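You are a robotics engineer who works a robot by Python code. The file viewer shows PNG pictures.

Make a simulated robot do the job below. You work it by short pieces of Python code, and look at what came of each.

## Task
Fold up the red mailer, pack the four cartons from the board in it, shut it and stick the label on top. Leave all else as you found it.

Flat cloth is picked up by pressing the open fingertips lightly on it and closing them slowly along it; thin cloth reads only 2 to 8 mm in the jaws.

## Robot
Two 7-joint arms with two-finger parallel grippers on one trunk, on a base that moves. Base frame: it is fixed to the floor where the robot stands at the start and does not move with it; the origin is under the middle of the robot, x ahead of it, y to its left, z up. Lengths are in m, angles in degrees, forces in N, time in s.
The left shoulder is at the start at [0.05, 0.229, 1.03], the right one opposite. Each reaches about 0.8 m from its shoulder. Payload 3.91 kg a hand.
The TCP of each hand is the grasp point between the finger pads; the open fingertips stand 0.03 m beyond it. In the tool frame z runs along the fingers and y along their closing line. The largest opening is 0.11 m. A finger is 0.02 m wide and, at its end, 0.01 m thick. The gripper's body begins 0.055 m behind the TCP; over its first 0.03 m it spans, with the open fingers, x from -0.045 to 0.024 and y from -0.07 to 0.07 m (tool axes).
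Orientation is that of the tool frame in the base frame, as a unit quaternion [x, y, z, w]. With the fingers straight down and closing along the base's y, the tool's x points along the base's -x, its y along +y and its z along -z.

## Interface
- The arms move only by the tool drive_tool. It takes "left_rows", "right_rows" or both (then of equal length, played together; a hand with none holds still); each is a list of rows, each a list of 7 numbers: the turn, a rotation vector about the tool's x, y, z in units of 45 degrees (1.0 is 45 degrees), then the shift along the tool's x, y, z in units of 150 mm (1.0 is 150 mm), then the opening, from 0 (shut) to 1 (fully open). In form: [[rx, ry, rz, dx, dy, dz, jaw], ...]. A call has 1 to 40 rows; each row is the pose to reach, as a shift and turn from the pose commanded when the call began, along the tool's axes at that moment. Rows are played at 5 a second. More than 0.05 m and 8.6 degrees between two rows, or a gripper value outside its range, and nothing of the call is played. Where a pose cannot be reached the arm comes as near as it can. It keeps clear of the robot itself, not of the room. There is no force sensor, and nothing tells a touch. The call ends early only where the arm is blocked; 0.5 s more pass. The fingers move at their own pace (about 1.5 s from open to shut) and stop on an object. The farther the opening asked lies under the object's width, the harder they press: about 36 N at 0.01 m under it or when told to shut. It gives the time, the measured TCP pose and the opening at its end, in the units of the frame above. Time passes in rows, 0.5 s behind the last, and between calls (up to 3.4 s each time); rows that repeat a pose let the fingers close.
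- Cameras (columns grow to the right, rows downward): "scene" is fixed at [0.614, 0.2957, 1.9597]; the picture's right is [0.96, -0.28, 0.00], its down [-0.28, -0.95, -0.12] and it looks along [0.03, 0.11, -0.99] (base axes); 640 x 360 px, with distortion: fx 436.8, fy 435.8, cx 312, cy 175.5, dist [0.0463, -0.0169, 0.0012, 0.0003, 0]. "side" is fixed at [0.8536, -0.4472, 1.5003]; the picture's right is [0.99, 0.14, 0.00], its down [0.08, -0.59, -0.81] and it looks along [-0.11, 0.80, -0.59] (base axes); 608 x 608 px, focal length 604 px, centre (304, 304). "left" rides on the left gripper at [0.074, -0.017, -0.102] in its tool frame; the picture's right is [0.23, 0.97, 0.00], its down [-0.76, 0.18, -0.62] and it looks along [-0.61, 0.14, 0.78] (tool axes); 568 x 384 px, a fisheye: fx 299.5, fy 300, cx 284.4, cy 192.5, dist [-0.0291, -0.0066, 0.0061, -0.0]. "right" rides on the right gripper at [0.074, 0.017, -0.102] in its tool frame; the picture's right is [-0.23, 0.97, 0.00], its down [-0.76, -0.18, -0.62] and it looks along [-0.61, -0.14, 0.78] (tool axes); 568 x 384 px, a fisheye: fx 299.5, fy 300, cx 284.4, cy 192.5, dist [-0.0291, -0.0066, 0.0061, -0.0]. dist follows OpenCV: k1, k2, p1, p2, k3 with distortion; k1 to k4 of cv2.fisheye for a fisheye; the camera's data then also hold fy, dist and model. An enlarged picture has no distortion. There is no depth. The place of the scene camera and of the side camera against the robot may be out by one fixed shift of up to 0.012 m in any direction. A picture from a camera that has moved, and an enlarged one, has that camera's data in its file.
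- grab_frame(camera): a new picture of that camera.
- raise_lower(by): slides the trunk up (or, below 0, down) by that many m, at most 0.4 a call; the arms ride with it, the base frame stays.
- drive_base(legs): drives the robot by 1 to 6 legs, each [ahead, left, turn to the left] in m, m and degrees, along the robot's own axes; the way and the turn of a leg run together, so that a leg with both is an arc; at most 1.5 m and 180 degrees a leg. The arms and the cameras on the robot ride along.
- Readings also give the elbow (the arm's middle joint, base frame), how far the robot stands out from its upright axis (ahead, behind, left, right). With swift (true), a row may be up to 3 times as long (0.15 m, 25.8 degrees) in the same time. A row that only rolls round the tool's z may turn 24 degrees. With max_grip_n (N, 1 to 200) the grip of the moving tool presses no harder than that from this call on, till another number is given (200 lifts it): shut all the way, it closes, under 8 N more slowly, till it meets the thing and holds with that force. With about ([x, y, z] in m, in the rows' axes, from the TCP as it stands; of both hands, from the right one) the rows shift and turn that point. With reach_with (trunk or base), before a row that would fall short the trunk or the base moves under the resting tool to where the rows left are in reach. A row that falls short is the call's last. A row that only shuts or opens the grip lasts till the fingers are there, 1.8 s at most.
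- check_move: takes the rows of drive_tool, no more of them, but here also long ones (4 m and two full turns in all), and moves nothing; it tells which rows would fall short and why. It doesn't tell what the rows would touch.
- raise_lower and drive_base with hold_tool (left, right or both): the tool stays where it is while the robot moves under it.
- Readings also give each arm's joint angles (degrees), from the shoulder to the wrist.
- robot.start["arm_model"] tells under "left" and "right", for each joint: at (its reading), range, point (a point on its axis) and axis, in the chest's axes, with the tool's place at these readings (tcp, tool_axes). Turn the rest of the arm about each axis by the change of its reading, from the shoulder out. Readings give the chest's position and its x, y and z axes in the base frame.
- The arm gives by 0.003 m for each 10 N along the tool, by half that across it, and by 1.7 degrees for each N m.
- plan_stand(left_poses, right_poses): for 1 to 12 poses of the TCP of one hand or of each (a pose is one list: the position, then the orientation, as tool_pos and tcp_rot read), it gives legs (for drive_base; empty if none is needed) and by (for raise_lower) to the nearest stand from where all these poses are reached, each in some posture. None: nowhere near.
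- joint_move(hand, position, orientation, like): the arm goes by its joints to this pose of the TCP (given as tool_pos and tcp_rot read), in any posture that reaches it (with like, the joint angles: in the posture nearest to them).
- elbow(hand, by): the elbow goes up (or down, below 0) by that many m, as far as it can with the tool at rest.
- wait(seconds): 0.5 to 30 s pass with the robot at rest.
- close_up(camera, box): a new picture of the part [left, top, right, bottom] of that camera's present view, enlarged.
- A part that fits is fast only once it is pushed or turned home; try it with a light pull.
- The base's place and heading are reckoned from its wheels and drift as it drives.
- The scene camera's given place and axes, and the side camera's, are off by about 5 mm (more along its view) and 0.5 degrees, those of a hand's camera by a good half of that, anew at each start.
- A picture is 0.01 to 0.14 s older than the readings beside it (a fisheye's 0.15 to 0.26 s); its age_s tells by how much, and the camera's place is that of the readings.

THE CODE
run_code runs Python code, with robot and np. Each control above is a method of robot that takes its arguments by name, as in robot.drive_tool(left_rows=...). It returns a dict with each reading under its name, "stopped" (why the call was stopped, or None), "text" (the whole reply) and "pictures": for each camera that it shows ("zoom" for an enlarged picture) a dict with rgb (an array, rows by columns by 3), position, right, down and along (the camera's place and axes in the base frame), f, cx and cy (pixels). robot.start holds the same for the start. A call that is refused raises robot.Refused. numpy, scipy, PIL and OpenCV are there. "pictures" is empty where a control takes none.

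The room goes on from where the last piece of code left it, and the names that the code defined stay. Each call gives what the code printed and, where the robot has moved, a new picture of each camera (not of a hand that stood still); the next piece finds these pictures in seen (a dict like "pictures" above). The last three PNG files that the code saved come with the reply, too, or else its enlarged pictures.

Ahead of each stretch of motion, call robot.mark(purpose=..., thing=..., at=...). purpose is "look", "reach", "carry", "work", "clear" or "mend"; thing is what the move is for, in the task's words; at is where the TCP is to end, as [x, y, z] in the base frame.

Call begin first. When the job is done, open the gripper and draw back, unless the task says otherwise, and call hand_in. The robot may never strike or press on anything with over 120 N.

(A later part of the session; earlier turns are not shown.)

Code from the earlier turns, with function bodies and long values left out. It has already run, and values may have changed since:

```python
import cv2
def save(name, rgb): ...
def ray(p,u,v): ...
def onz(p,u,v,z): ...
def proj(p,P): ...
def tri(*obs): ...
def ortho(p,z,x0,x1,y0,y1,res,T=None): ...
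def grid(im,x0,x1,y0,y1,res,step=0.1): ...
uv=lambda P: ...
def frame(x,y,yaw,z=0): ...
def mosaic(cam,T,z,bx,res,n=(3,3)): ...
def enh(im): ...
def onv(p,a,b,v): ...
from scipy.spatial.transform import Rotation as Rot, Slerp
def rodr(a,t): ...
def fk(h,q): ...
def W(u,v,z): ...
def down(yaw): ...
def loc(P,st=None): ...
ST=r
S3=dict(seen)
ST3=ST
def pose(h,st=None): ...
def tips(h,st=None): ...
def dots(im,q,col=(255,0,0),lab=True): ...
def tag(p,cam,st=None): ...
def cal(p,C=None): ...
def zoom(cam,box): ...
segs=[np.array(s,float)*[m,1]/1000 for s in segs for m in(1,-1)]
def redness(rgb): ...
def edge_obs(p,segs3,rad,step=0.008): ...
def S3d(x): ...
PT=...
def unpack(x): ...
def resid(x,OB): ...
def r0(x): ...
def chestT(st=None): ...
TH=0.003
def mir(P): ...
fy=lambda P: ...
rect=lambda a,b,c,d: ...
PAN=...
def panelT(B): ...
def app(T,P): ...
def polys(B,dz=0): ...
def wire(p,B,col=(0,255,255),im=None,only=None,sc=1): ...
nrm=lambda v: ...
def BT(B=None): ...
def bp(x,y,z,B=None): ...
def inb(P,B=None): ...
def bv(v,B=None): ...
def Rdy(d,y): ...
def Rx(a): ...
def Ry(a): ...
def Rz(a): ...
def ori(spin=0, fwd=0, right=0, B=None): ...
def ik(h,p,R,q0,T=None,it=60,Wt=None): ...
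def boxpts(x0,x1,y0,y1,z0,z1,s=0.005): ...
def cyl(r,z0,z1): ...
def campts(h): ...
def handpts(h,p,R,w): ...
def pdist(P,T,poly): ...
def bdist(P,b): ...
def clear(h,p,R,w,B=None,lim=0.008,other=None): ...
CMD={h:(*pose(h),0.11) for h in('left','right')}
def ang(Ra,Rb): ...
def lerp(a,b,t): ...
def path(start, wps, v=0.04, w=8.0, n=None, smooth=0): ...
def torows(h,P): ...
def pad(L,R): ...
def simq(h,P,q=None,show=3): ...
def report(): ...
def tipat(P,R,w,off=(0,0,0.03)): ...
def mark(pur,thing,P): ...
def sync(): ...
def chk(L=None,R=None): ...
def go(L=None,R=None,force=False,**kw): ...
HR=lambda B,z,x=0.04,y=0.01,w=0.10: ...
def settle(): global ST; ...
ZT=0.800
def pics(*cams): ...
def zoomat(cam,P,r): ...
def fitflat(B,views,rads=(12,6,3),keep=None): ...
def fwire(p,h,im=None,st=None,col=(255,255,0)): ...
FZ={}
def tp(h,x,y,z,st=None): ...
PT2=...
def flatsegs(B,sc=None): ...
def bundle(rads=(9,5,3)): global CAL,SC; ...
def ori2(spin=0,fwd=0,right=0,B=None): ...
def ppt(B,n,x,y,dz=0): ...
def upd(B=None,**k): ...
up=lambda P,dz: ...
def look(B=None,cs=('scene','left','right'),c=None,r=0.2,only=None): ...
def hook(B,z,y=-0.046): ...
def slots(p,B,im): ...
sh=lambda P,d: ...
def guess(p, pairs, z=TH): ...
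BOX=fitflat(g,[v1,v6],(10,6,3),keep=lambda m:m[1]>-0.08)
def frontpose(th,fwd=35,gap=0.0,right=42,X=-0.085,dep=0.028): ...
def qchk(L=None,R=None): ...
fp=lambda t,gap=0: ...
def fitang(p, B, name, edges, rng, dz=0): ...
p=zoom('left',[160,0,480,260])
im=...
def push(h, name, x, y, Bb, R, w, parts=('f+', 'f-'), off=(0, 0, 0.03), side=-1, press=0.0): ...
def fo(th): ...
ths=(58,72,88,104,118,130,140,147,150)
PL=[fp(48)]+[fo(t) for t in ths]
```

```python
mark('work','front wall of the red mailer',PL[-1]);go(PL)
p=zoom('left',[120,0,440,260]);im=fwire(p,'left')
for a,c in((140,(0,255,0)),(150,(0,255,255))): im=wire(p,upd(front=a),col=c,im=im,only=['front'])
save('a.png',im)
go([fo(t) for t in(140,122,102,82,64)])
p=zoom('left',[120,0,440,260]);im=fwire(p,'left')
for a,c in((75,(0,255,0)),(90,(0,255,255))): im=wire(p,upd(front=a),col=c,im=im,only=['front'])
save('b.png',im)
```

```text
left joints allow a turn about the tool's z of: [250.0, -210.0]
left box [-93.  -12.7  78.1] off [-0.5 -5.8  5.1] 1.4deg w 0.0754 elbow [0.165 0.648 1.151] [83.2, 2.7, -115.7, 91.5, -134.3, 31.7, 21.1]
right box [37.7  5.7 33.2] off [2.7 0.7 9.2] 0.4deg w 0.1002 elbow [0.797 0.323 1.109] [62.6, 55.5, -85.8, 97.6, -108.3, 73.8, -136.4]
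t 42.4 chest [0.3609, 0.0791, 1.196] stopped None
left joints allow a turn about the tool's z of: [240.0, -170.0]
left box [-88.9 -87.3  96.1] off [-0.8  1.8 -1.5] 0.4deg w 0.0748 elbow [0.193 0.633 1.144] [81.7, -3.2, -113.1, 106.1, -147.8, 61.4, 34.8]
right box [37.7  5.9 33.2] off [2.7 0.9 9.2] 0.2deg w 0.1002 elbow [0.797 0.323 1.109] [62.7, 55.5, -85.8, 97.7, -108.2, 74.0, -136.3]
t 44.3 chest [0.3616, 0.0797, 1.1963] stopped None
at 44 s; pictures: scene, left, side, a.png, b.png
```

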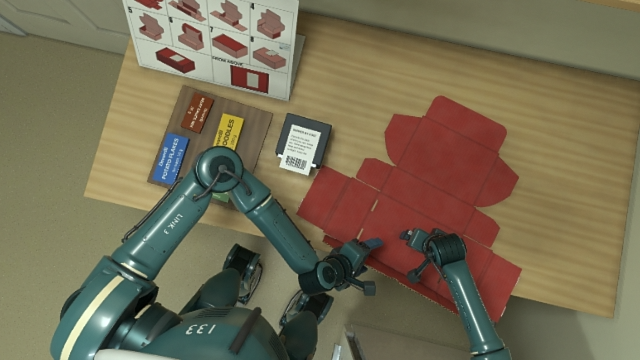

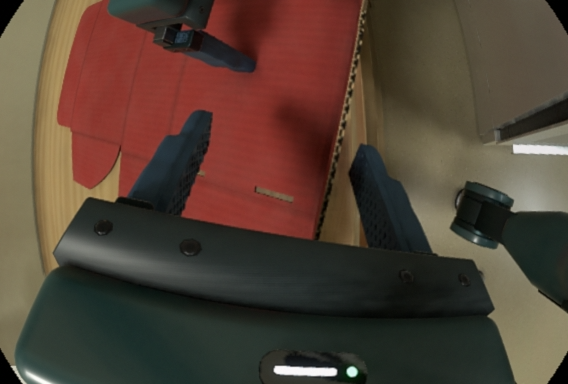

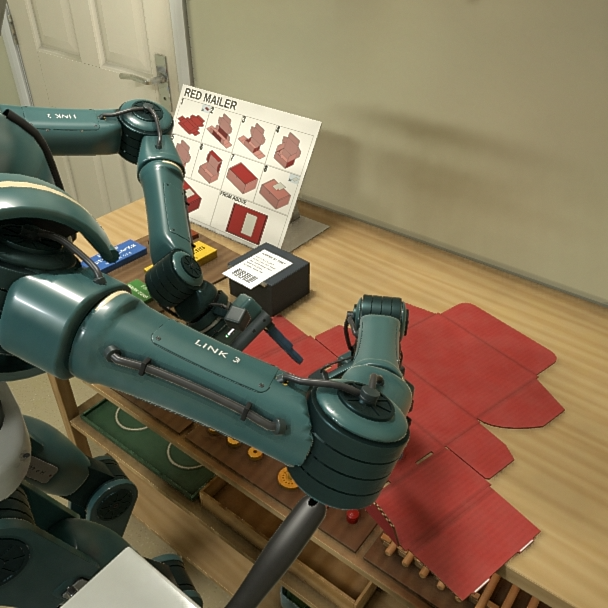

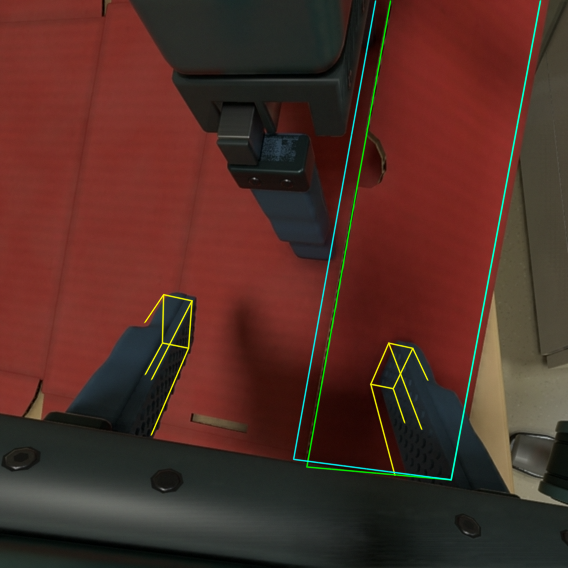

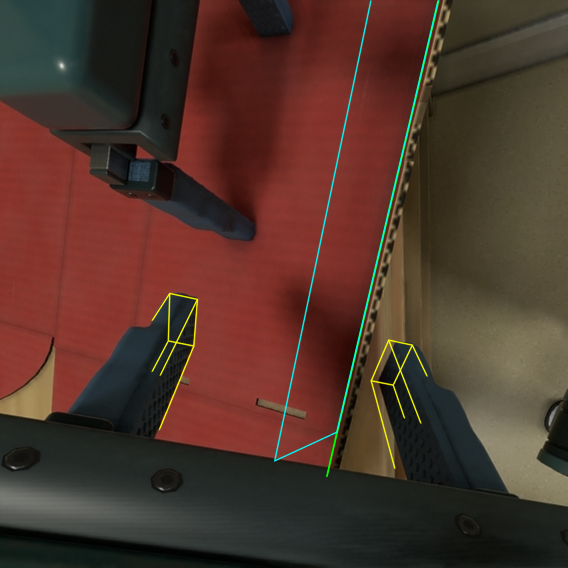

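```python
BOX['front']=73
def earlift(b,w=0.045,inter=0.0,dz=0.0):
    tilt=np.interp(b,[0,8,25,45,75],[7,9,20,22,15]);s=np.interp(b,[0,40,75],[0.0005,0.0005,0.036]);fw=18
    R=ori(180,fw,tilt);P=ppt(upd(ebL=b),'ebL',-0.1972,0.1225,0)
    # pad point: lowest corner of the outer pad, s further up the finger
    off=np.array([-0.01+s*np.tan(np.radians(fw))*0.0,-w/2-inter,0.03-s])
    return up(tipat(P,R,w,off),dz)
def lowest(h,P,k): return handpts(h,*P)[k][:,2].min()-ZT
e0=earlift(0,inter=-0.005);print(lowest('left',e0,'f-'),lowest('left',e0,'f+'))
pre=up(e0,0.004)
PL=path(CMD['left'],[up(CMD['left'],0.05),up(pre,0.13),up(pre,0.03),pre],smooth=1,v=0.035)
print([clear('left',*a,other=CMD['right']) for a in PL]);simq('left',PL)
def earpin(th,b,g,w=0.0,piv=(-0.178,0.128)):
    T=panelT(upd(back=th,ebL=b))['ebL'];g=np.radians(g)
    R=T[:3,:3]@Rdy([np.cos(g),-np.sin(g),0],[0,0,1]);return tipat(app(T,[*piv,0]),R,w,(0,0,0.011))
seq=[(0,75,-18),(15,68,-8),(30,58,3),(45,45,14),(60,30,25),(75,14,36),(88,0,45),(105,0,45),(125,0,45),(142,0,45)]
for s_ in seq: print(s_,clear('left',*earpin(*s_,w=0.003),B=upd(back=s_[0],ebL=s_[1]),other=CMD['right']))
print(inb(earlift(75)[0]),inb(earpin(*seq[0],w=0.045)[0]),ang(earlift(75)[1],earpin(*seq[0])[1]))
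ALL=PL+[earlift(b) for b in(20,45,75)]+[earpin(*s_) for s_ in seq]
simq('left',ALL[len(PL)-1:],show=1);print(chk(ALL[:-2]),chk(ALL,[up(CMD['right'],0.1)]))
```

```text
-0.0008000238936983761 0.005902789993584734
[{'f+:front': 6.0}, {}, {}, {}, {}, {}, {}, {}, {}, {}, {}, {}, {}, {}, {}, {}, {'f+:ebL': 6.9, 'f-:ebL': 5.1, 'f-:table': 3.2}]
left 0 [  86   -3 -110  109 -142   63   33] err 0mm 0 elbow [0.19 0.64 1.17]
left 3 [  85    2 -103  105 -136   68   42] err 0mm 0 elbow [0.17 0.65 1.16]
left 6 [  83    4  -97   98 -130   71   52] err 0mm 0 elbow [0.16 0.65 1.15]
left 9 [  81    5  -92   88 -123   75   60] err 0mm 0 elbow [0.15 0.65 1.15]
left 12 [  78    3  -87   73 -118   76   68] err 0mm 0 elbow [0.16 0.65 1.14]
left 15 [  72    1  -89   63 -121   68   68] err 0mm 0 elbow [0.17 0.63 1.1 ]
left 16 [  69   -1  -91   59 -122   65   67] err 0mm 0 elbow [0.18 0.62 1.08]
(0, 75, -18) {'f+:ebL': -0.0, 'f-:ebL': -0.0}
(15, 68, -8) {'f+:ebL': -0.0, 'f-:ebL': 0.0}
(30, 58, 3) {'f+:ebL': -0.0, 'f-:ebL': 0.0}
(45, 45, 14) {'f+:ebL': -0.0, 'f-:ebL': -0.0}
(60, 30, 25) {'f+:ebL': -0.0, 'f-:ebL': -0.0, 'body:disp': 0.8}
(75, 14, 36) {'f+:ebL': -0.0, 'f-:ebL': 0.0, 'body:disp': 1.2}
(88, 0, 45) {'f+:ebL': -0.0, 'f-:ebL': 0.0, 'cam:duL': 5.9}
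(105, 0, 45) {'f+:ebL': -0.0, 'f-:ebL': -0.0, 'cam:duL': 5.9}
(125, 0, 45) {'f+:ebL': 0.0, 'f-:ebL': -0.0, 'body:label': 7.1, 'cam:duL': 5.9}
(142, 0, 45) {'f+:ebL': 0.0, 'f+:outL': 5.4, 'f-:ebL': -0.0, 'body:inL': -0.3, 'body:table': 2.7, 'cam:duL': 5.9}
[-0.1177  0.1339  0.0792] [-0.1379  0.1246  0.0674] 5.3679101440013124e-15
left 0 [  67   -1  -88   59 -124   66   67] err 0mm 0 elbow [0.18 0.62 1.08]
left 1 [  67    5  -84   66 -122   61   68] err 0mm 0 elbow [0.15 0.63 1.08]
left 2 [  67    5  -82   68 -120   60   68] err 0mm 0 elbow [0.15 0.63 1.08]
left 3 [  70   -9  -84   49 -120   62   64] err 0mm 0 elbow [0.22 0.61 1.09]
left 4 [  68   -4  -85   56 -122   62   67] err 0mm 0 elbow [0.19 0.62 1.08]
left 5 [  66    5  -86   71 -127   56   71] err 0mm 0 elbow [0.15 0.63 1.07]
left 6 [  63   13  -86   80 -129   45   65] err 0mm 0 elbow [0.1  0.63 1.06]
left 7 [  62   19  -89   83 -117   31   44] err 0mm 0 elbow [0.07 0.63 1.06]
left 8 [ 61  21 -88  78 -84  27  -5] err 0mm 0 elbow [0.06 0.63 1.05]
left 9 [ 59  18 -82  69 -74  41 -40] err 0mm 0 elbow [0.07 0.62 1.04]
left 10 [ 62  15 -83  65 -77  48 -55] err 0mm 0 elbow [0.09 0.63 1.06]
left 11 [ 63  21 -91  81 -97  31 -44] err 0mm 0 elbow [0.06 0.63 1.06]
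left 12 [  54   24  -87   91 -142   26  -22] err 0mm 0 elbow [0.03 0.61 1.02]
left 13 [  30   21  -66   93 -164   25  -39] err 0mm 0 elbow [0.03 0.53 0.94]
True True
at 44 s; pictures: scene, side
```

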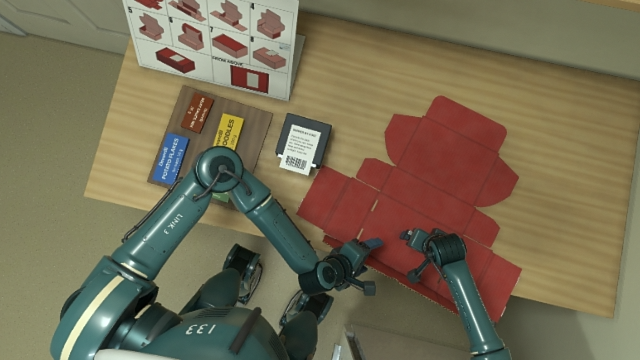

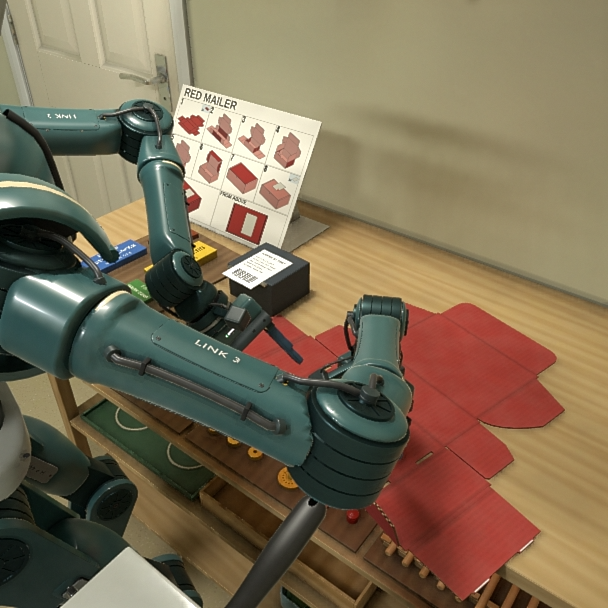

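```python
for piv in((-0.178,0.128),(-0.185,0.132)):
  for g in(50,55,60,65):
    for b in(0,-6):
        print(piv,g,b,[{k:v for k,v in clear('left',*earpin(th,b,g,w=0.003,piv=piv),B=upd(back=th,ebL=b),lim=0.02).items() if 'ebL' not in k} for th in(88,142)])
```

```text
(-0.178, 0.128) 50 0 [{'body:disp': 19.1, 'cam:duL': 2.3}, {'f+:outL': 5.1, 'f+:spL': 18.9, 'f+:table': 8.1, 'f-:outL': 15.4, 'f-:table': 18.4, 'body:outL': 18.4, 'body:spL': 15.4, 'body:inL': 3.1, 'body:table': 6.1, 'cam:duL': 2.3}]
(-0.178, 0.128) 50 -6 [{'cam:duL': 8.9}, {'f+:outL': 9.6, 'f+:table': 12.6, 'f-:outL': 19.8, 'body:inL': 13.1, 'body:table': 16.1, 'cam:duL': 8.9}]
(-0.178, 0.128) 55 0 [{'cam:duL': 1.0}, {'f+:outL': 5.0, 'f+:spL': 19.6, 'f+:table': 8.0, 'f-:outL': 15.2, 'f-:table': 18.2, 'body:outL': 18.0, 'body:spL': 15.4, 'body:inL': 6.2, 'body:table': 9.2, 'cam:duL': 0.9}]
(-0.178, 0.128) 55 -6 [{'cam:duL': 7.0}, {'f+:outL': 9.5, 'f+:table': 12.5, 'f-:outL': 19.7, 'body:inL': 16.0, 'body:table': 19.0, 'cam:duL': 7.0}]
(-0.178, 0.128) 60 0 [{'cam:duL': -1.3}, {'f+:outL': 4.9, 'f+:table': 7.9, 'f-:outL': 15.1, 'f-:table': 18.1, 'body:outL': 18.0, 'body:spL': 15.8, 'body:inL': 9.2, 'body:table': 12.2, 'cam:duL': -1.3}]
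(-0.178, 0.128) 60 -6 [{'cam:duL': 4.7}, {'f+:outL': 9.6, 'f+:table': 12.6, 'f-:outL': 19.8, 'body:inL': 18.7, 'cam:duL': 4.7}]
(-0.178, 0.128) 65 0 [{'body:duL': 9.1, 'cam:duL': -1.3}, {'f+:outL': 4.9, 'f+:table': 7.9, 'f-:outL': 15.1, 'f-:table': 18.1, 'body:efL': 15.6, 'body:outL': 17.9, 'body:spL': 16.1, 'body:inL': 12.0, 'body:duL': 9.1, 'body:table': 15.0, 'cam:duL': -1.3}]
(-0.178, 0.128) 65 -6 [{'body:duL': 10.5, 'cam:duL': 3.4}, {'f+:outL': 9.8, 'f+:table': 12.8, 'f-:outL': 19.9, 'body:duL': 10.5, 'cam:duL': 3.4}]
(-0.185, 0.132) 50 0 [{'body:disp': 16.4, 'cam:duL': 3.6}, {'f+:outL': 7.6, 'f+:spL': 16.8, 'f+:table': 10.6, 'f-:outL': 17.9, 'body:inL': 5.5, 'body:table': 8.5, 'body:label': 19.1, 'cam:duL': 3.6}]
(-0.185, 0.132) 50 -6 [{'body:disp': 18.9, 'cam:duL': 10.2}, {'f+:outL': 12.6, 'f+:table': 15.6, 'body:inL': 16.1, 'body:table': 19.1, 'body:label': 17.7, 'cam:duL': 10.2}]
(-0.185, 0.132) 55 0 [{'cam:duL': 2.3}, {'f+:outL': 7.4, 'f+:spL': 17.1, 'f+:table': 10.4, 'f-:outL': 17.7, 'body:inL': 8.7, 'body:table': 11.7, 'cam:duL': 2.3}]
(-0.185, 0.132) 55 -6 [{'cam:duL': 8.1}, {'f+:outL': 12.6, 'f+:table': 15.6, 'body:inL': 19.0, 'cam:duL': 8.1}]
(-0.185, 0.132) 60 0 [{'cam:duL': -0.4}, {'f+:outL': 7.3, 'f+:spL': 17.4, 'f+:table': 10.3, 'f-:outL': 17.6, 'body:inL': 11.7, 'body:table': 14.7, 'cam:duL': -0.4}]
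(-0.185, 0.132) 60 -6 [{'cam:duL': 6.0}, {'f+:outL': 12.6, 'f+:table': 15.6, 'cam:duL': 6.0}]
(-0.185, 0.132) 65 0 [{'body:duL': 16.1, 'cam:duL': -1.3}, {'f+:outL': 7.3, 'f+:spL': 17.9, 'f+:table': 10.3, 'f-:outL': 17.6, 'body:efL': 19.2, 'body:inL': 14.5, 'body:duL': 16.1, 'body:table': 17.5, 'cam:duL': -1.3}]
(-0.185, 0.132) 65 -6 [{'body:duL': 17.1, 'cam:duL': 4.2}, {'f+:outL': 12.8, 'f+:table': 15.8, 'body:duL': 17.1, 'cam:duL': 4.2}]
at 44 s; pictures: none, as the robot has not moved
```

```python
PL=path(CMD['left'],[sh(CMD['left'],bv([-0.01,-0.004,0.06])),up(pre,0.12),up(pre,0.03),up(pre,0.008)],smooth=1,v=0.035)+[pre]
print([clear('left',*a,other=CMD['right']) for a in PL[:4]])
mark('reach','back wall of the red mailer (by its left ear)',PL[-1]);go(PL,max_grip_n=4);settle();report()
def meas(h): return (*pose(h),ST[h+'_gripper_width'])
print('lowest',lowest('left',meas('left'),'f-'))
p=zoomat('left',bp(-0.197,0.123,0.003),0.03);save('a.png',wire(p,BOX,im=fwire(p,'left'),only=['ebL','outL']))
p=zoomat('right',bp(-0.197,0.123,0.003),0.05);save('b.png',wire(p,BOX,im=fwire(p,'left'),only=['ebL','outL']))
```

```text
[{'f+:front': 6.4}, {}, {}, {}]
left joints allow a turn about the tool's z of: [240.0, -120.0]
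left box [-182.6  124.2   37.7] off [ 1.   1.3 -0.8] 0.3deg w 0.045 elbow [0.178 0.624 1.086] [68.9, -1.2, -91.5, 57.7, -121.4, 64.3, 67.2]
right box [37.7  5.9 33.2] off [2.7 0.9 9.2] 0.2deg w 0.1002 elbow [0.796 0.324 1.11 ] [62.8, 55.7, -85.7, 97.9, -108.1, 74.2, -136.3]
t 48.1 chest [0.3626, 0.0789, 1.1958] stopped None
left box [-183.1  124.    37.7] off [ 0.6  1.1 -0.8] 0.2deg w 0.045 elbow [0.178 0.624 1.086] [68.9, -1.1, -91.5, 57.9, -121.5, 64.3, 67.2]
right box [37.7  5.9 33.2] off [2.7 0.9 9.2] 0.2deg w 0.1002 elbow [0.796 0.324 1.11 ] [62.8, 55.7, -85.7, 97.9, -108.1, 74.2, -136.3]
t 48.6 chest [0.3626, 0.0789, 1.1957] stopped None
lowest 0.0024247871663404252
at 49 s; pictures: scene, left, side, a.png, b.png
```

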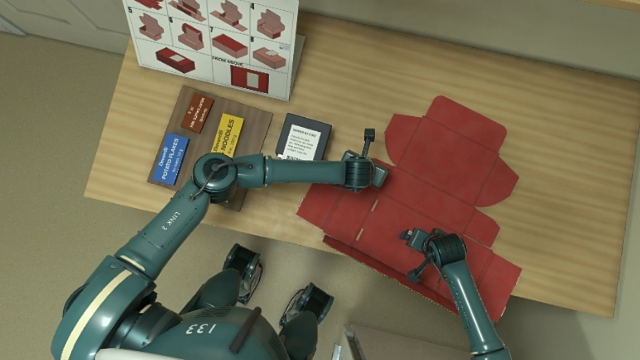

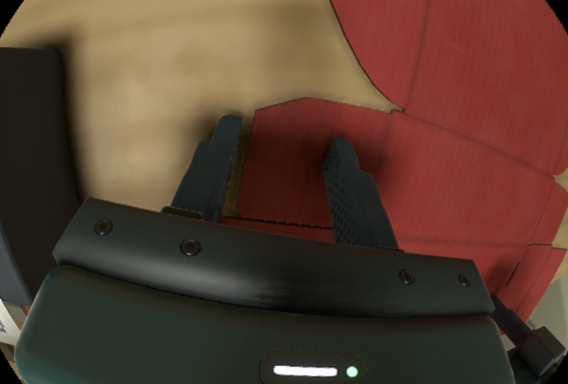

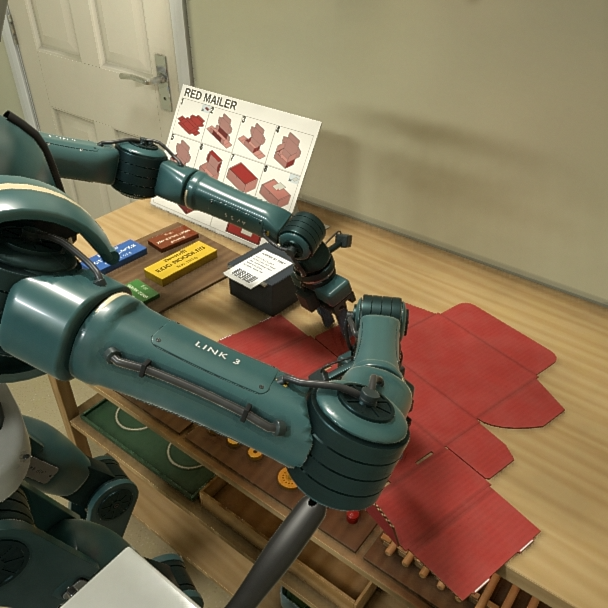

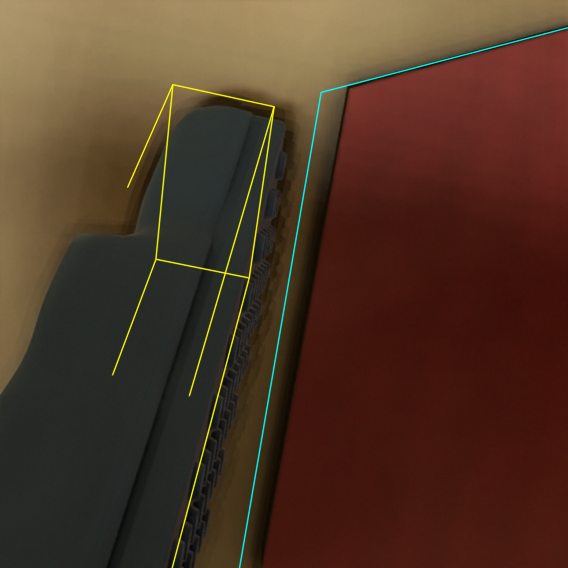

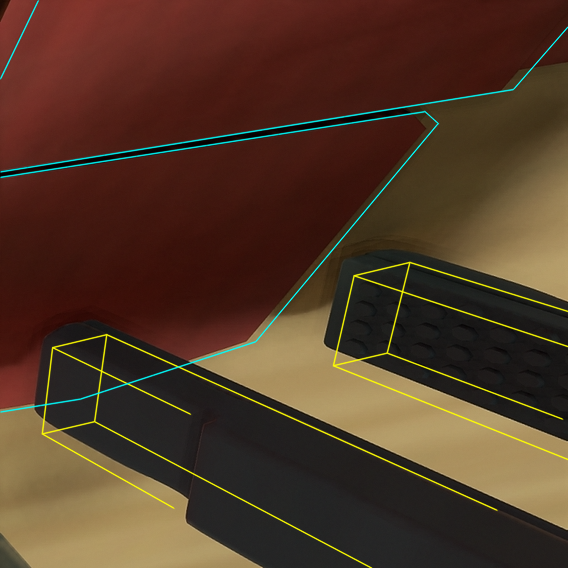

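```python
setw=lambda P,w:(P[0],P[1],w)
e=earlift(0,inter=0.0,dz=-0.0002)
PL=[earlift(0,inter=-0.003,dz=0.0),e,setw(e,0.036),setw(e,0.036)]
mark('work','back wall of the red mailer (by its left ear)',earlift(40));go(PL,max_grip_n=4);print('lowest',lowest('left',meas('left'),'f-'))
PL=[setw(earlift(b),0.036) for b in(2,5,10,16,23,31)]
go(PL)
p=zoom('left',[150,20,420,260]);im=fwire(p,'left')
for a,c in((0,(0,255,0)),(31,(0,255,255))): im=wire(p,upd(ebL=a),col=c,im=im,only=['ebL'])
save('a.png',im)
p=zoomat('right',bp(-0.17,0.123,0.02),0.08);im=fwire(p,'left')
for a,c in((0,(0,255,0)),(31,(0,255,255))): im=wire(p,upd(ebL=a),col=c,im=im,only=['ebL'])
save('b.png',im)
```

```text
left joints allow a turn about the tool's z of: [240.0, -120.0]
left box [-182.6  124.1   34.5] off [-3.9  1.2 -0.5] 0.5deg w 0.0366 elbow [0.186 0.622 1.084] [68.7, -1.9, -91.6, 56.6, -121.7, 64.2, 67.4]
right box [37.7  5.9 33.2] off [2.7 0.9 9.2] 0.3deg w 0.1002 elbow [0.796 0.324 1.11 ] [62.8, 55.7, -85.7, 97.9, -108.1, 74.1, -136.4]
t 50.3 chest [0.3603, 0.0789, 1.1948] stopped None
lowest -0.00019553017566242836
left joints allow a turn about the tool's z of: [240.0, -130.0]
left box [-177.6  122.8   75.6] off [-1.5 -0.1 -2.6] 0.3deg w 0.0361 elbow [0.139 0.637 1.082] [68.6, 6.7, -85.4, 68.5, -118.4, 58.3, 68.5]
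right box [37.7  5.9 33.2] off [2.7 0.9 9.2] 0.2deg w 0.1002 elbow [0.796 0.324 1.11 ] [62.8, 55.6, -85.7, 97.9, -108.1, 74.2, -136.3]
t 51.9 chest [0.3615, 0.0794, 1.1957] stopped None
at 52 s; pictures: scene, left, side, a.png, b.png
```

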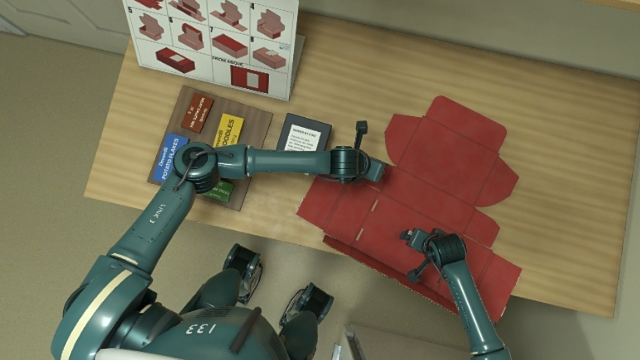

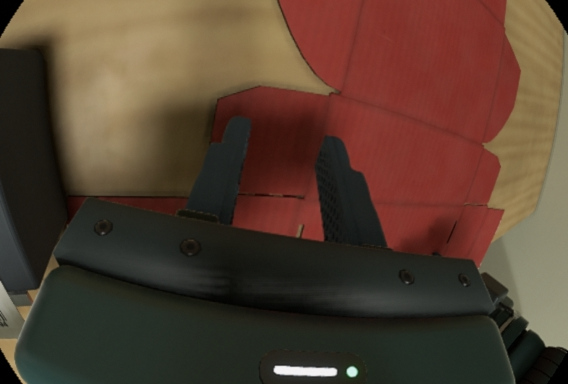

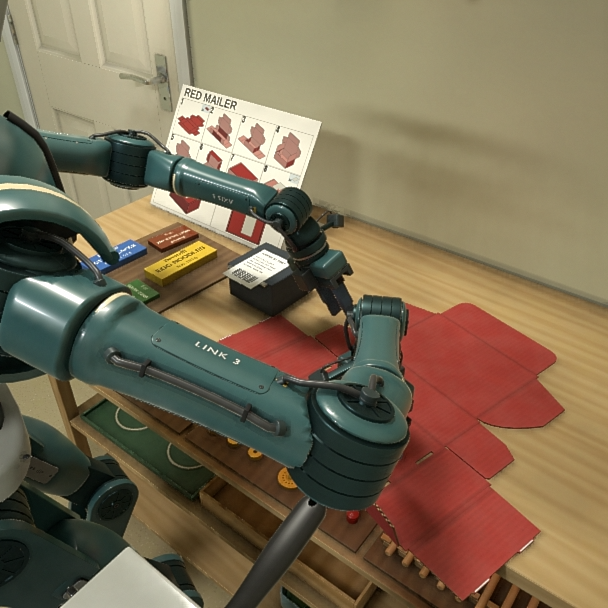

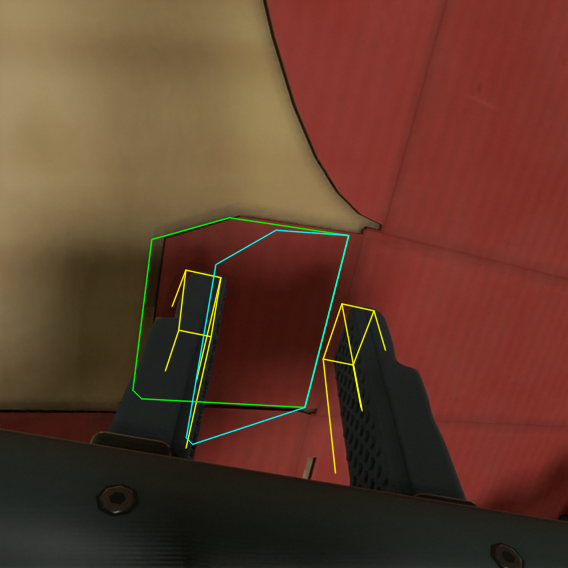

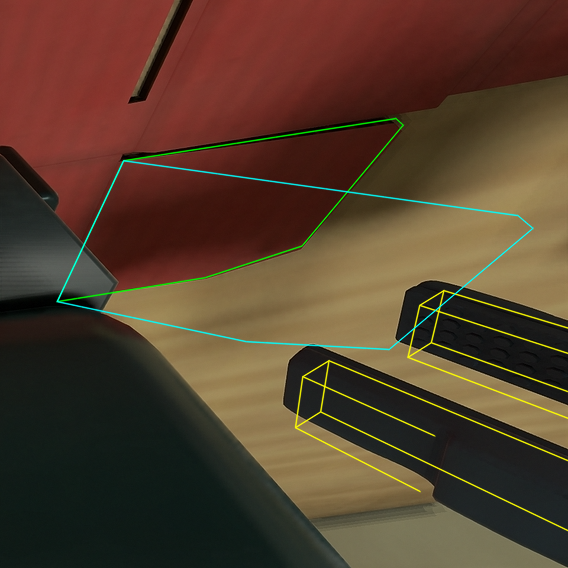

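```python
def boost(im,g=2.0): return np.clip(255*(im/255.)**(1/g),0,255).astype(np.uint8)
p1=zoomat('left',bp(-0.19,0.14,0.003),0.025);p2=zoomat('right',bp(-0.19,0.10,0.003),0.03);p3=zoomat('side',bp(-0.19,0.10,0.003),0.05)
def wire2(p,B,only,dz,col,im):
    q=cal(p)
    for n,P in polys(B,dz).items():
        if n in only:
            for a,b in zip(P,np.roll(P,-1,0)):
                u=proj(q,a+(b-a)*np.linspace(0,1,6)[:,None])
                if abs(u).max()<8000: cv2.polylines(im,[np.round(u*16).astype(np.int32)],False,col,1,cv2.LINE_AA,4)
    return im
for n,p in zip('abc',(p1,p2,p3)): save(n+'.png',wire2(p,BOX,['ebL','outL','inL'],TH/2,(0,255,0),boost(p['rgb'],1.6)))
```

```text
at 52 s; pictures: a.png, b.png, c.png
```

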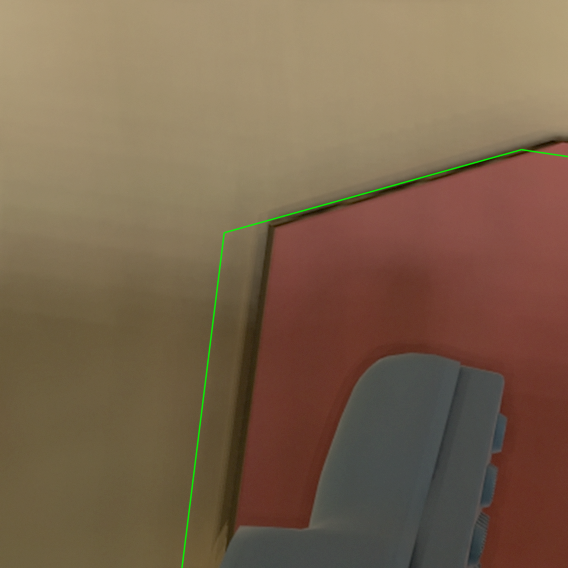

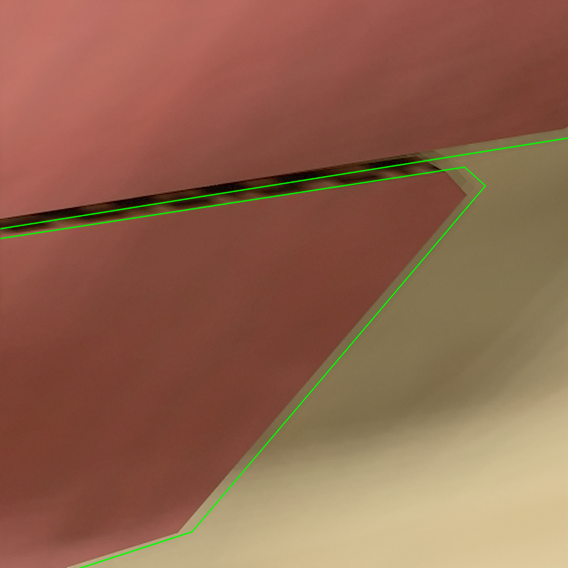

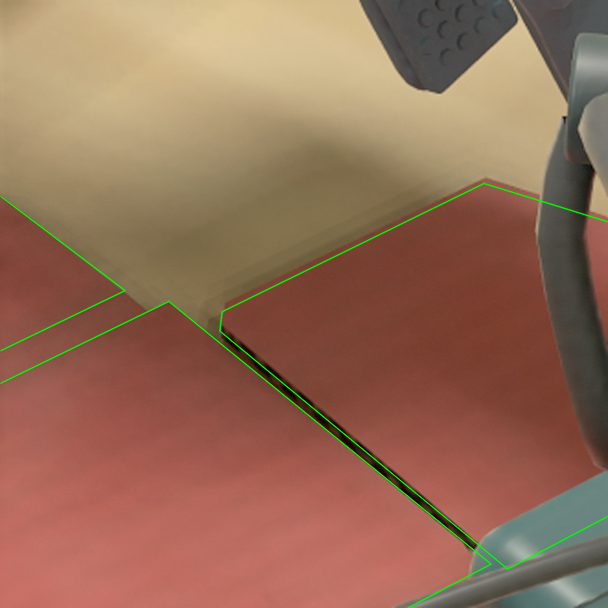

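```python
ims=[]
t=tips('left')
for i in(0,1):
    FZ['l2',i]=zoomat('left',t[4*i:4*i+4].mean(0)-pose('left')[1][:,2]*0.006,0.018);ims.append(fwire(FZ['l2',i],'left',boost(FZ['l2',i]['rgb'],1.8)))
save('a.png',np.hstack(ims))
p=pics('left')[0];P,R=pose('left');print(R.T@(p['position']-P),R.T@p['along'],R.T@p['right'],p['age_s'])
q=FZ['l2',0];print(R.T@(q['position']-P))
q=FZ['left',0];print(q['Rt'].T@(q['position']-PT2[0][1]))
```

```text
[ 0.0737 -0.0159 -0.103 ] [-0.6053  0.1399  0.7835] [0.227  0.9739 0.0014] 0.195
[ 0.0737 -0.0159 -0.103 ]
[ 0.0642  0.0377 -0.133 ]
at 52 s; pictures: a.png
```

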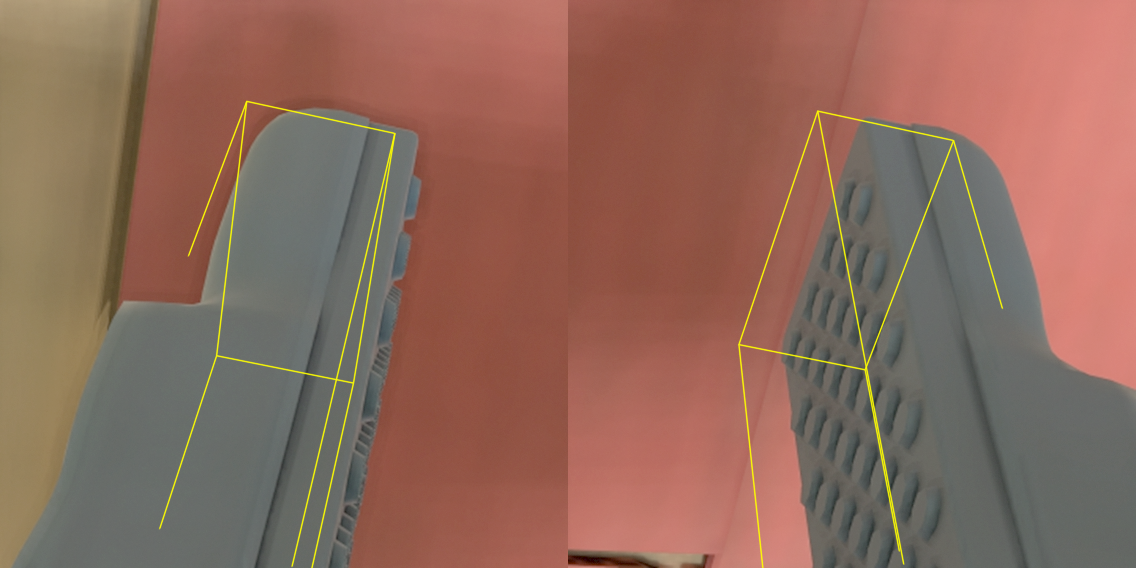

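```python
MOUNT={}
for h in('left','right'):
    Ms=[];ts=[]
    for st in(robot.start,ST3):
        p=st['pictures'].get(h) if st['pictures'] else None
        if p is None: p=S3[h]
        P,R=pose(h,st);Ms.append(R.T@np.c_[p['right'],p['down'],p['along']]);ts.append(R.T@(p['position']-P))
    MOUNT[h]=(Rot.from_matrix(np.array(Ms)).mean().as_matrix(),np.mean(ts,0));print(h,ts,ang(*Ms))
def fresh():
    # the poses at rest, from the hand cameras' own places (no motion)
    global ST
    ST=dict(ST)
    for h in('left','right'):
        p=robot.grab_frame(camera=h)['pictures'][h];R=Rot.from_matrix(np.c_[p['right'],p['down'],p['along']]).as_matrix()@MOUNT[h][0].T
        ST[h+'_tcp_rot']=Rot.from_matrix(R).as_quat().tolist();ST[h+'_tool_pos']=(p['position']-R@MOUNT[h][1]).tolist()
fresh();report()
def rel(p,h,x,y,z): return p['position']+p['Rt']@(np.array([x,y,z])-MOUNT[h][1])
wl0,wr0,wl1=0.0551+.0008,0.05+.0008,0.0361/2+.0008
FP=[(FZ['left',0],'left',.0097,-wl0,(376,151)),(FZ['left',0],'left',-.0097,-wl0,(377,397)),(FZ['left',1],'left',.0097,wl0,(256,128)),(FZ['left',1],'left',-.0097,wl0,(143,346)),
(FZ['right',0],'right',.0097,-wr0,(321,140)),(FZ['right',0],'right',-.0097,-wr0,(428,350)),(FZ['right',1],'right',.0097,wr0,(195,150)),(FZ['right',1],'right',-.0097,wr0,(203,412)),
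(FZ['l2',0],'left',.0097,-wl1,(419,132)),(FZ['l2',1],'left',.0097,wl1,(294,118)),(FZ['l2',1],'left',-.0097,wl1,(213,358))]
PTS=[(p,P,u,3.0) for p,P,u in PT[:8]]+[(p,P,u,5.0) for p,P,u in PT2[8:]]+[(p,rel(p,h,x,y,.0297),u,2.0) for p,h,x,y,u in FP]
allsegs=list(segs)
v1=zoom('scene',[260,55,560,340]);v2=zoom('left',[100,0,520,230])
bundle((5,3))
kp=lambda m:m[1]>-0.08 and not(m[0]<-0.1 and 0.085<m[1]<0.165)
B_=fitflat(BOX,[v1],(5,3),keep=kp);fitflat(BOX,[v2],(8,4),keep=kp);fitflat(BOX,[zoom('side',[300,290,608,608])],(5,3),keep=kp)
p1=zoomat('left',bp(-0.19,0.14,0.003),0.03);save('a.png',wire2(p1,B_,['ebL'],TH/2,(0,255,0),fwire(p1,'left',boost(p1['rgb'],1.6))))
```

```text
left [array([ 0.0721, -0.0179, -0.1034]), array([ 0.0745, -0.0184, -0.1027])] 0.22751467873100145
right [array([ 0.0735,  0.0156, -0.1041]), array([ 0.0739,  0.0159, -0.1012])] 0.23033222033958758
left box [-175.9  123.4   76.2] off [ 0.2  0.5 -2.1] 0.2deg w 0.0361 elbow [0.139 0.637 1.082] [68.6, 6.7, -85.4, 68.5, -118.4, 58.3, 68.5]
right box [36.4  6.6 31.5] off [1.4 1.6 7.5] 0.3deg w 0.1002 elbow [0.796 0.324 1.11 ] [62.8, 55.6, -85.7, 97.9, -108.1, 74.2, -136.3]
t 51.9 chest [0.3615, 0.0794, 1.1957] stopped None
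52.813202958795074 0.9992892241756717
scene [ 0.148  -0.0083  0.3742] [-2.4047 16.3355 -0.3933]
side [ 0.2199 -0.1866  0.9486] [14.3692 20.1299 -4.2189]
left [ 0.1711  0.0133 -0.0452] [-0.6569  1.542  -0.7927]
right [0.1632 0.3054 0.3264] [ 0.4672  2.0123 -3.8906]
[[-1, 1], [0, 0], [0, -1], [0, 1], [3, -3], [3, -3], [1, 0], [1, 1], [12, 0], [11, -6], [-1, 0], [-3, 5], [-1, 0], [-1, 1], [-2, 0], [-3, -6], [0, 0], [-2, 0], [1, 1], [0, -11], [0, 7], [3, 4], [3, -9]]
{'u': 0.6384, 'v': 0.5885, 'yaw': -15.8132} 99 median px 0.22
{'u': 0.6431, 'v': 0.5894, 'yaw': -15.5828} 27 median px 0.27
{'u': 0.6392, 'v': 0.5885, 'yaw': -15.7138} 95 median px 0.24
at 52 s; pictures: a.png
```

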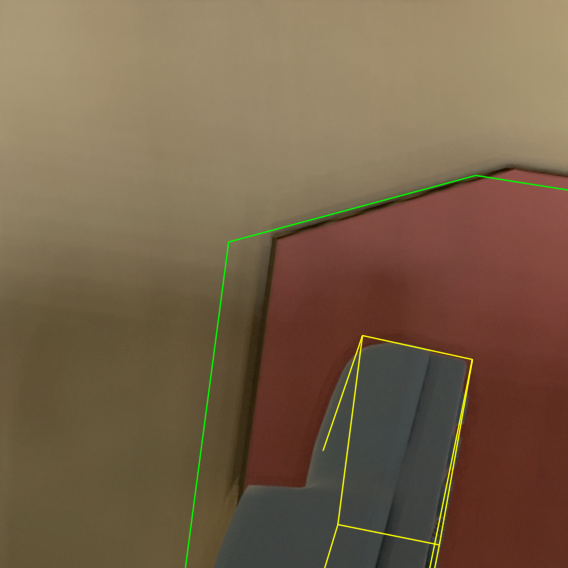

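```python
MOUNT['left']=(MOUNT['left'][0],np.array([.074,-.017,-.102]));MOUNT['right']=(MOUNT['right'][0],np.array([.074,.017,-.102]))
settle();report();a_=dict(ST);fresh();report();ST=a_
c=tips('left').mean(0)
G={k:zoomat(k,c,0.05) for k in('side','scene','right')}
for n,k in zip('abc',G): save(n+'.png',wire2(G[k],B_,['ebL','outL'],TH/2,(0,255,0),fwire(G[k],'left',boost(G[k]['rgb'],1.5))))
```

```text
left box [-177.9  122.9   75.6] off [-1.8  0.  -2.6] 0.3deg w 0.0361 elbow [0.136 0.636 1.082] [68.6, 6.8, -85.4, 68.5, -118.4, 58.3, 68.5]
right box [37.7  5.9 33.2] off [2.7 0.9 9.2] 0.2deg w 0.1002 elbow [0.796 0.324 1.11 ] [62.8, 55.7, -85.7, 97.9, -108.1, 74.2, -136.3]
t 52.4 chest [0.3615, 0.0794, 1.1957] stopped None
left box [-177.6  122.6   76.5] off [-1.5 -0.3 -1.7] 0.2deg w 0.0361 elbow [0.136 0.636 1.082] [68.6, 6.8, -85.4, 68.5, -118.4, 58.3, 68.5]
right box [37.6  7.  32.2] off [2.6 2.  8.2] 0.3deg w 0.1002 elbow [0.796 0.324 1.11 ] [62.8, 55.7, -85.7, 97.9, -108.1, 74.2, -136.3]
t 52.4 chest [0.3615, 0.0794, 1.1957] stopped None
at 52 s; pictures: scene, side, a.png, b.png, c.png
```

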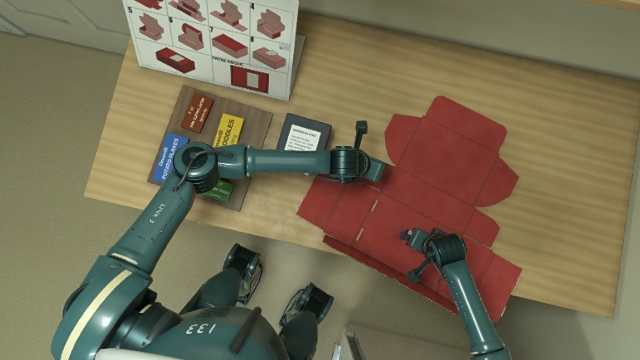

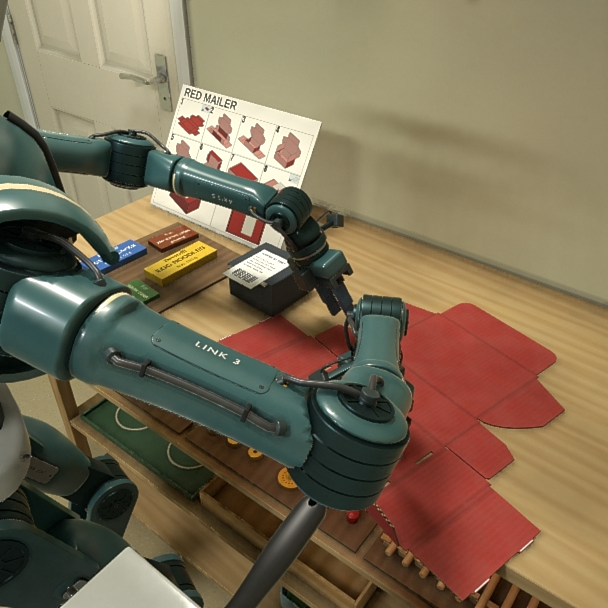

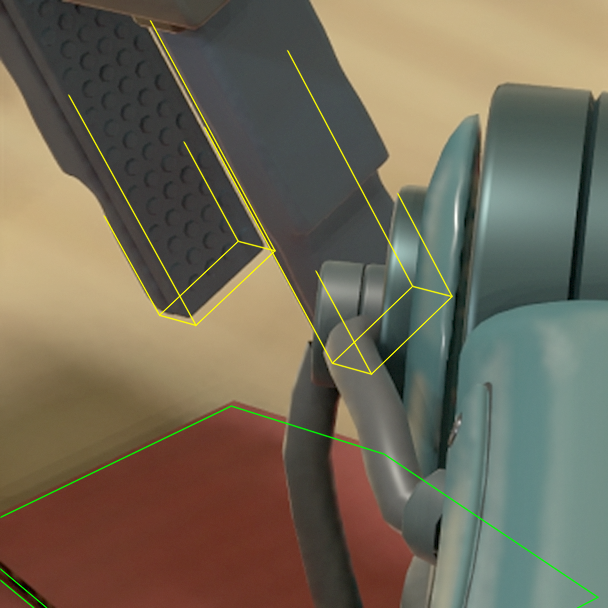

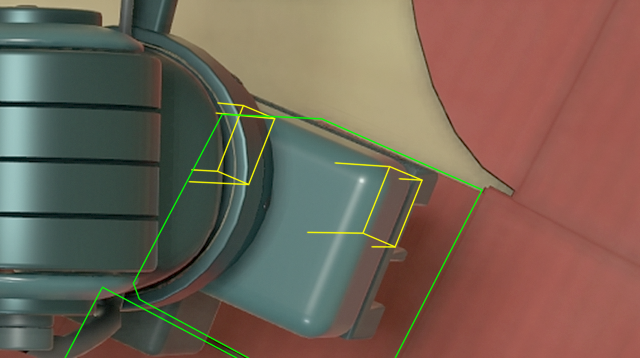

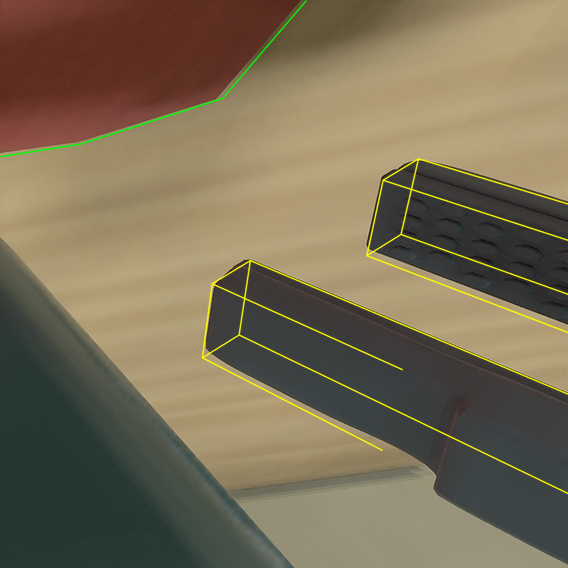

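```python
def earlift(b,w=0.06,inter=0.0,dz=0.0):
    tilt=np.interp(b,[0,4,25,45,75],[4.5,6,20,22,15]);s=np.interp(b,[0,40,75],[0.001,0.002,0.036]);fw=17
    R=ori(180,fw,tilt);P=ppt(upd(ebL=b),'ebL',-0.1972,0.1225,0)
    return up(tipat(P,R,w,np.array([-0.01,-w/2-inter,0.03-s])),dz)
e=earlift(0,inter=-0.002);dz0=0.0004-lowest('left',e,'f-');e=up(e,dz0);print(dz0,lowest('left',e,'f+'))
PL=path(CMD['left'],[up(sh(e,bv([-0.002,0,0])),0.02),up(e,0.004)],v=0.015)+[e,e]
mark('mend','back wall of the red mailer (by its left ear)',e);go(PL,max_grip_n=30);print('lowest',lowest('left',meas('left'),'f-'))
go([earlift(0,inter=i,dz=dz0) for i in(0.002,0.005,0.007,0.007)]);print('lowest',lowest('left',meas('left'),'f-'))
p=zoomat('left',bp(-0.195,0.135,0.003),0.022);save('a.png',boost(p['rgb'],1.8))
p=zoomat('right',bp(-0.197,0.123,0.003),0.03);save('b.png',boost(p['rgb'],1.8))
p=zoomat('side',bp(-0.197,0.123,0.003),0.04);save('c.png',boost(p['rgb'],1.8))
```

```text
0.000794865936285127 0.005892136700949013
left joints allow a turn about the tool's z of: [240.0, -120.0]
left box [-172.1  123.    35.1] off [-0.4 -0.6  0. ] 0.3deg w 0.0596 elbow [0.201 0.616 1.086] [69.1, -5.3, -91.8, 52.1, -120.4, 65.9, 64.9]
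right box [37.7  5.9 33.2] off [2.7 0.9 9.2] 0.2deg w 0.0999 elbow [0.796 0.324 1.11 ] [62.8, 55.7, -85.7, 97.9, -108.1, 74.2, -136.3]
t 53.8 chest [0.3614, 0.0794, 1.1958] stopped None
lowest 0.0005574866261999212
left joints allow a turn about the tool's z of: [240.0, -120.0]
left box [-167.9  123.1   34.8] off [-5.2 -0.5 -1. ] 0.7deg w 0.0603 elbow [0.208 0.611 1.089] [69.1, -7.0, -91.9, 50.0, -120.5, 66.2, 64.9]
right box [37.7  5.9 33.2] off [2.7 0.9 9.2] 0.3deg w 0.0999 elbow [0.796 0.324 1.11 ] [62.8, 55.7, -85.7, 97.9, -108.1, 74.1, -136.4]
t 54.6 chest [0.3598, 0.0793, 1.1963] stopped None
lowest 0.0005991378111527279
at 55 s; pictures: scene, left, side, a.png, b.png, c.png
```

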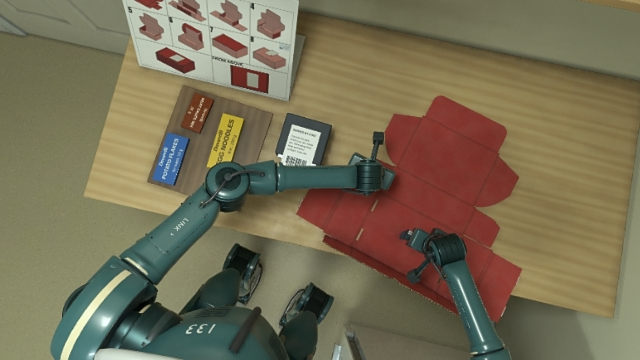

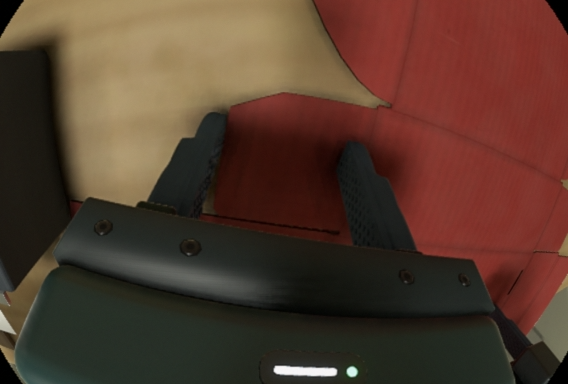

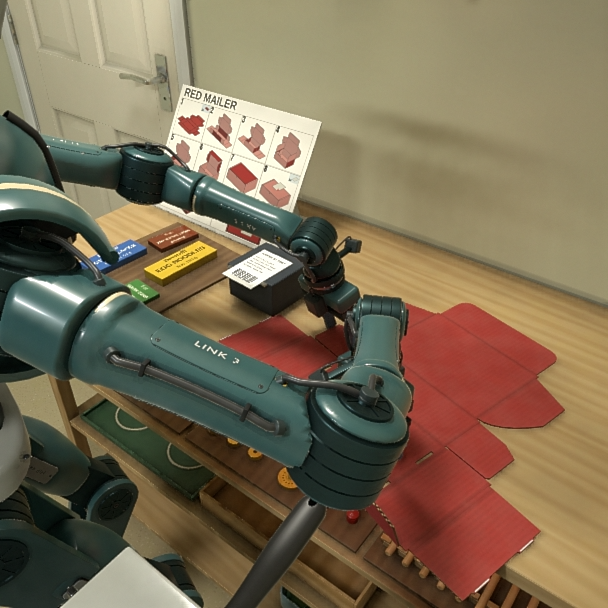

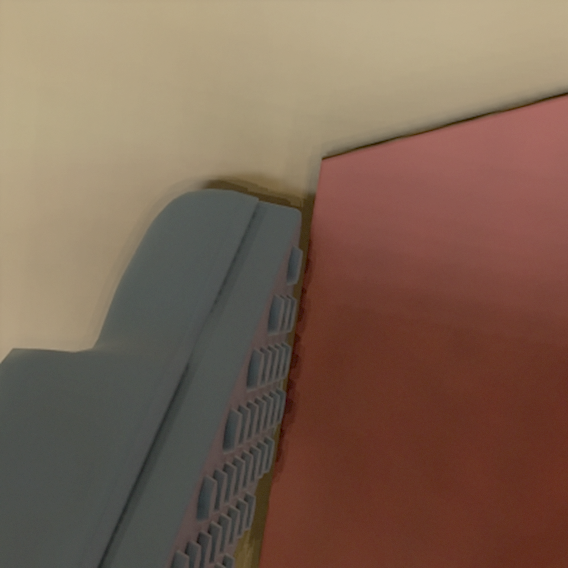

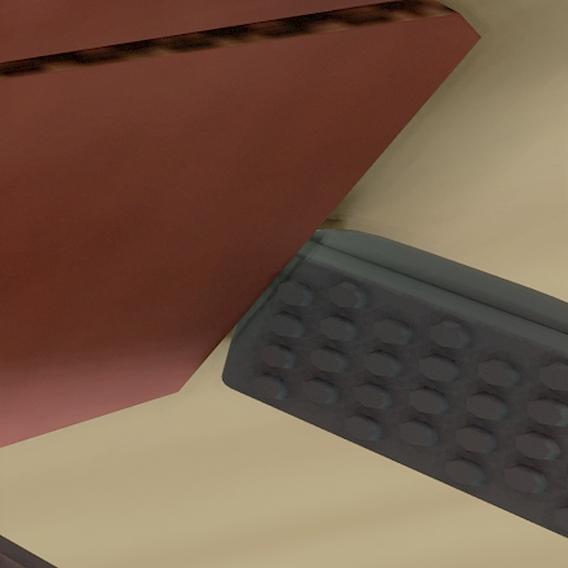

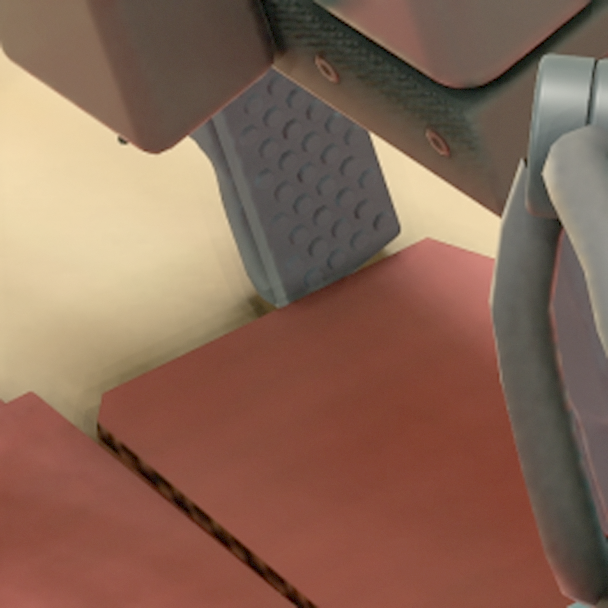

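```python
PL=[earlift(b,inter=0.0058,dz=dz0) for b in(2,6,12,20)]
mark('work','back wall of the red mailer (by its left ear)',PL[-1]);go(PL)
p=zoomat('side',bp(-0.18,0.123,0.02),0.06);save('a.png',wire2(p,upd(ebL=20),['ebL'],TH/2,(0,255,0),boost(p['rgb'],1.5)))
p=zoomat('right',bp(-0.18,0.123,0.02),0.05);save('b.png',wire2(p,upd(ebL=20),['ebL'],TH/2,(0,255,0),boost(p['rgb'],1.5)))
```

```text
left joints allow a turn about the tool's z of: [240.0, -130.0]
left box [-169.9  125.4   65.7] off [-3.   1.6 -2.1] 0.6deg w 0.0601 elbow [0.161 0.633 1.084] [69.1, 2.5, -86.8, 62.9, -118.5, 60.9, 67.4]
right box [37.7  5.9 33.2] off [2.7 0.9 9.2] 0.3deg w 0.0999 elbow [0.796 0.324 1.11 ] [62.8, 55.7, -85.7, 97.9, -108.1, 74.1, -136.3]
t 55.9 chest [0.36, 0.0793, 1.1963] stopped None
at 56 s; pictures: scene, left, side, a.png, b.png
```

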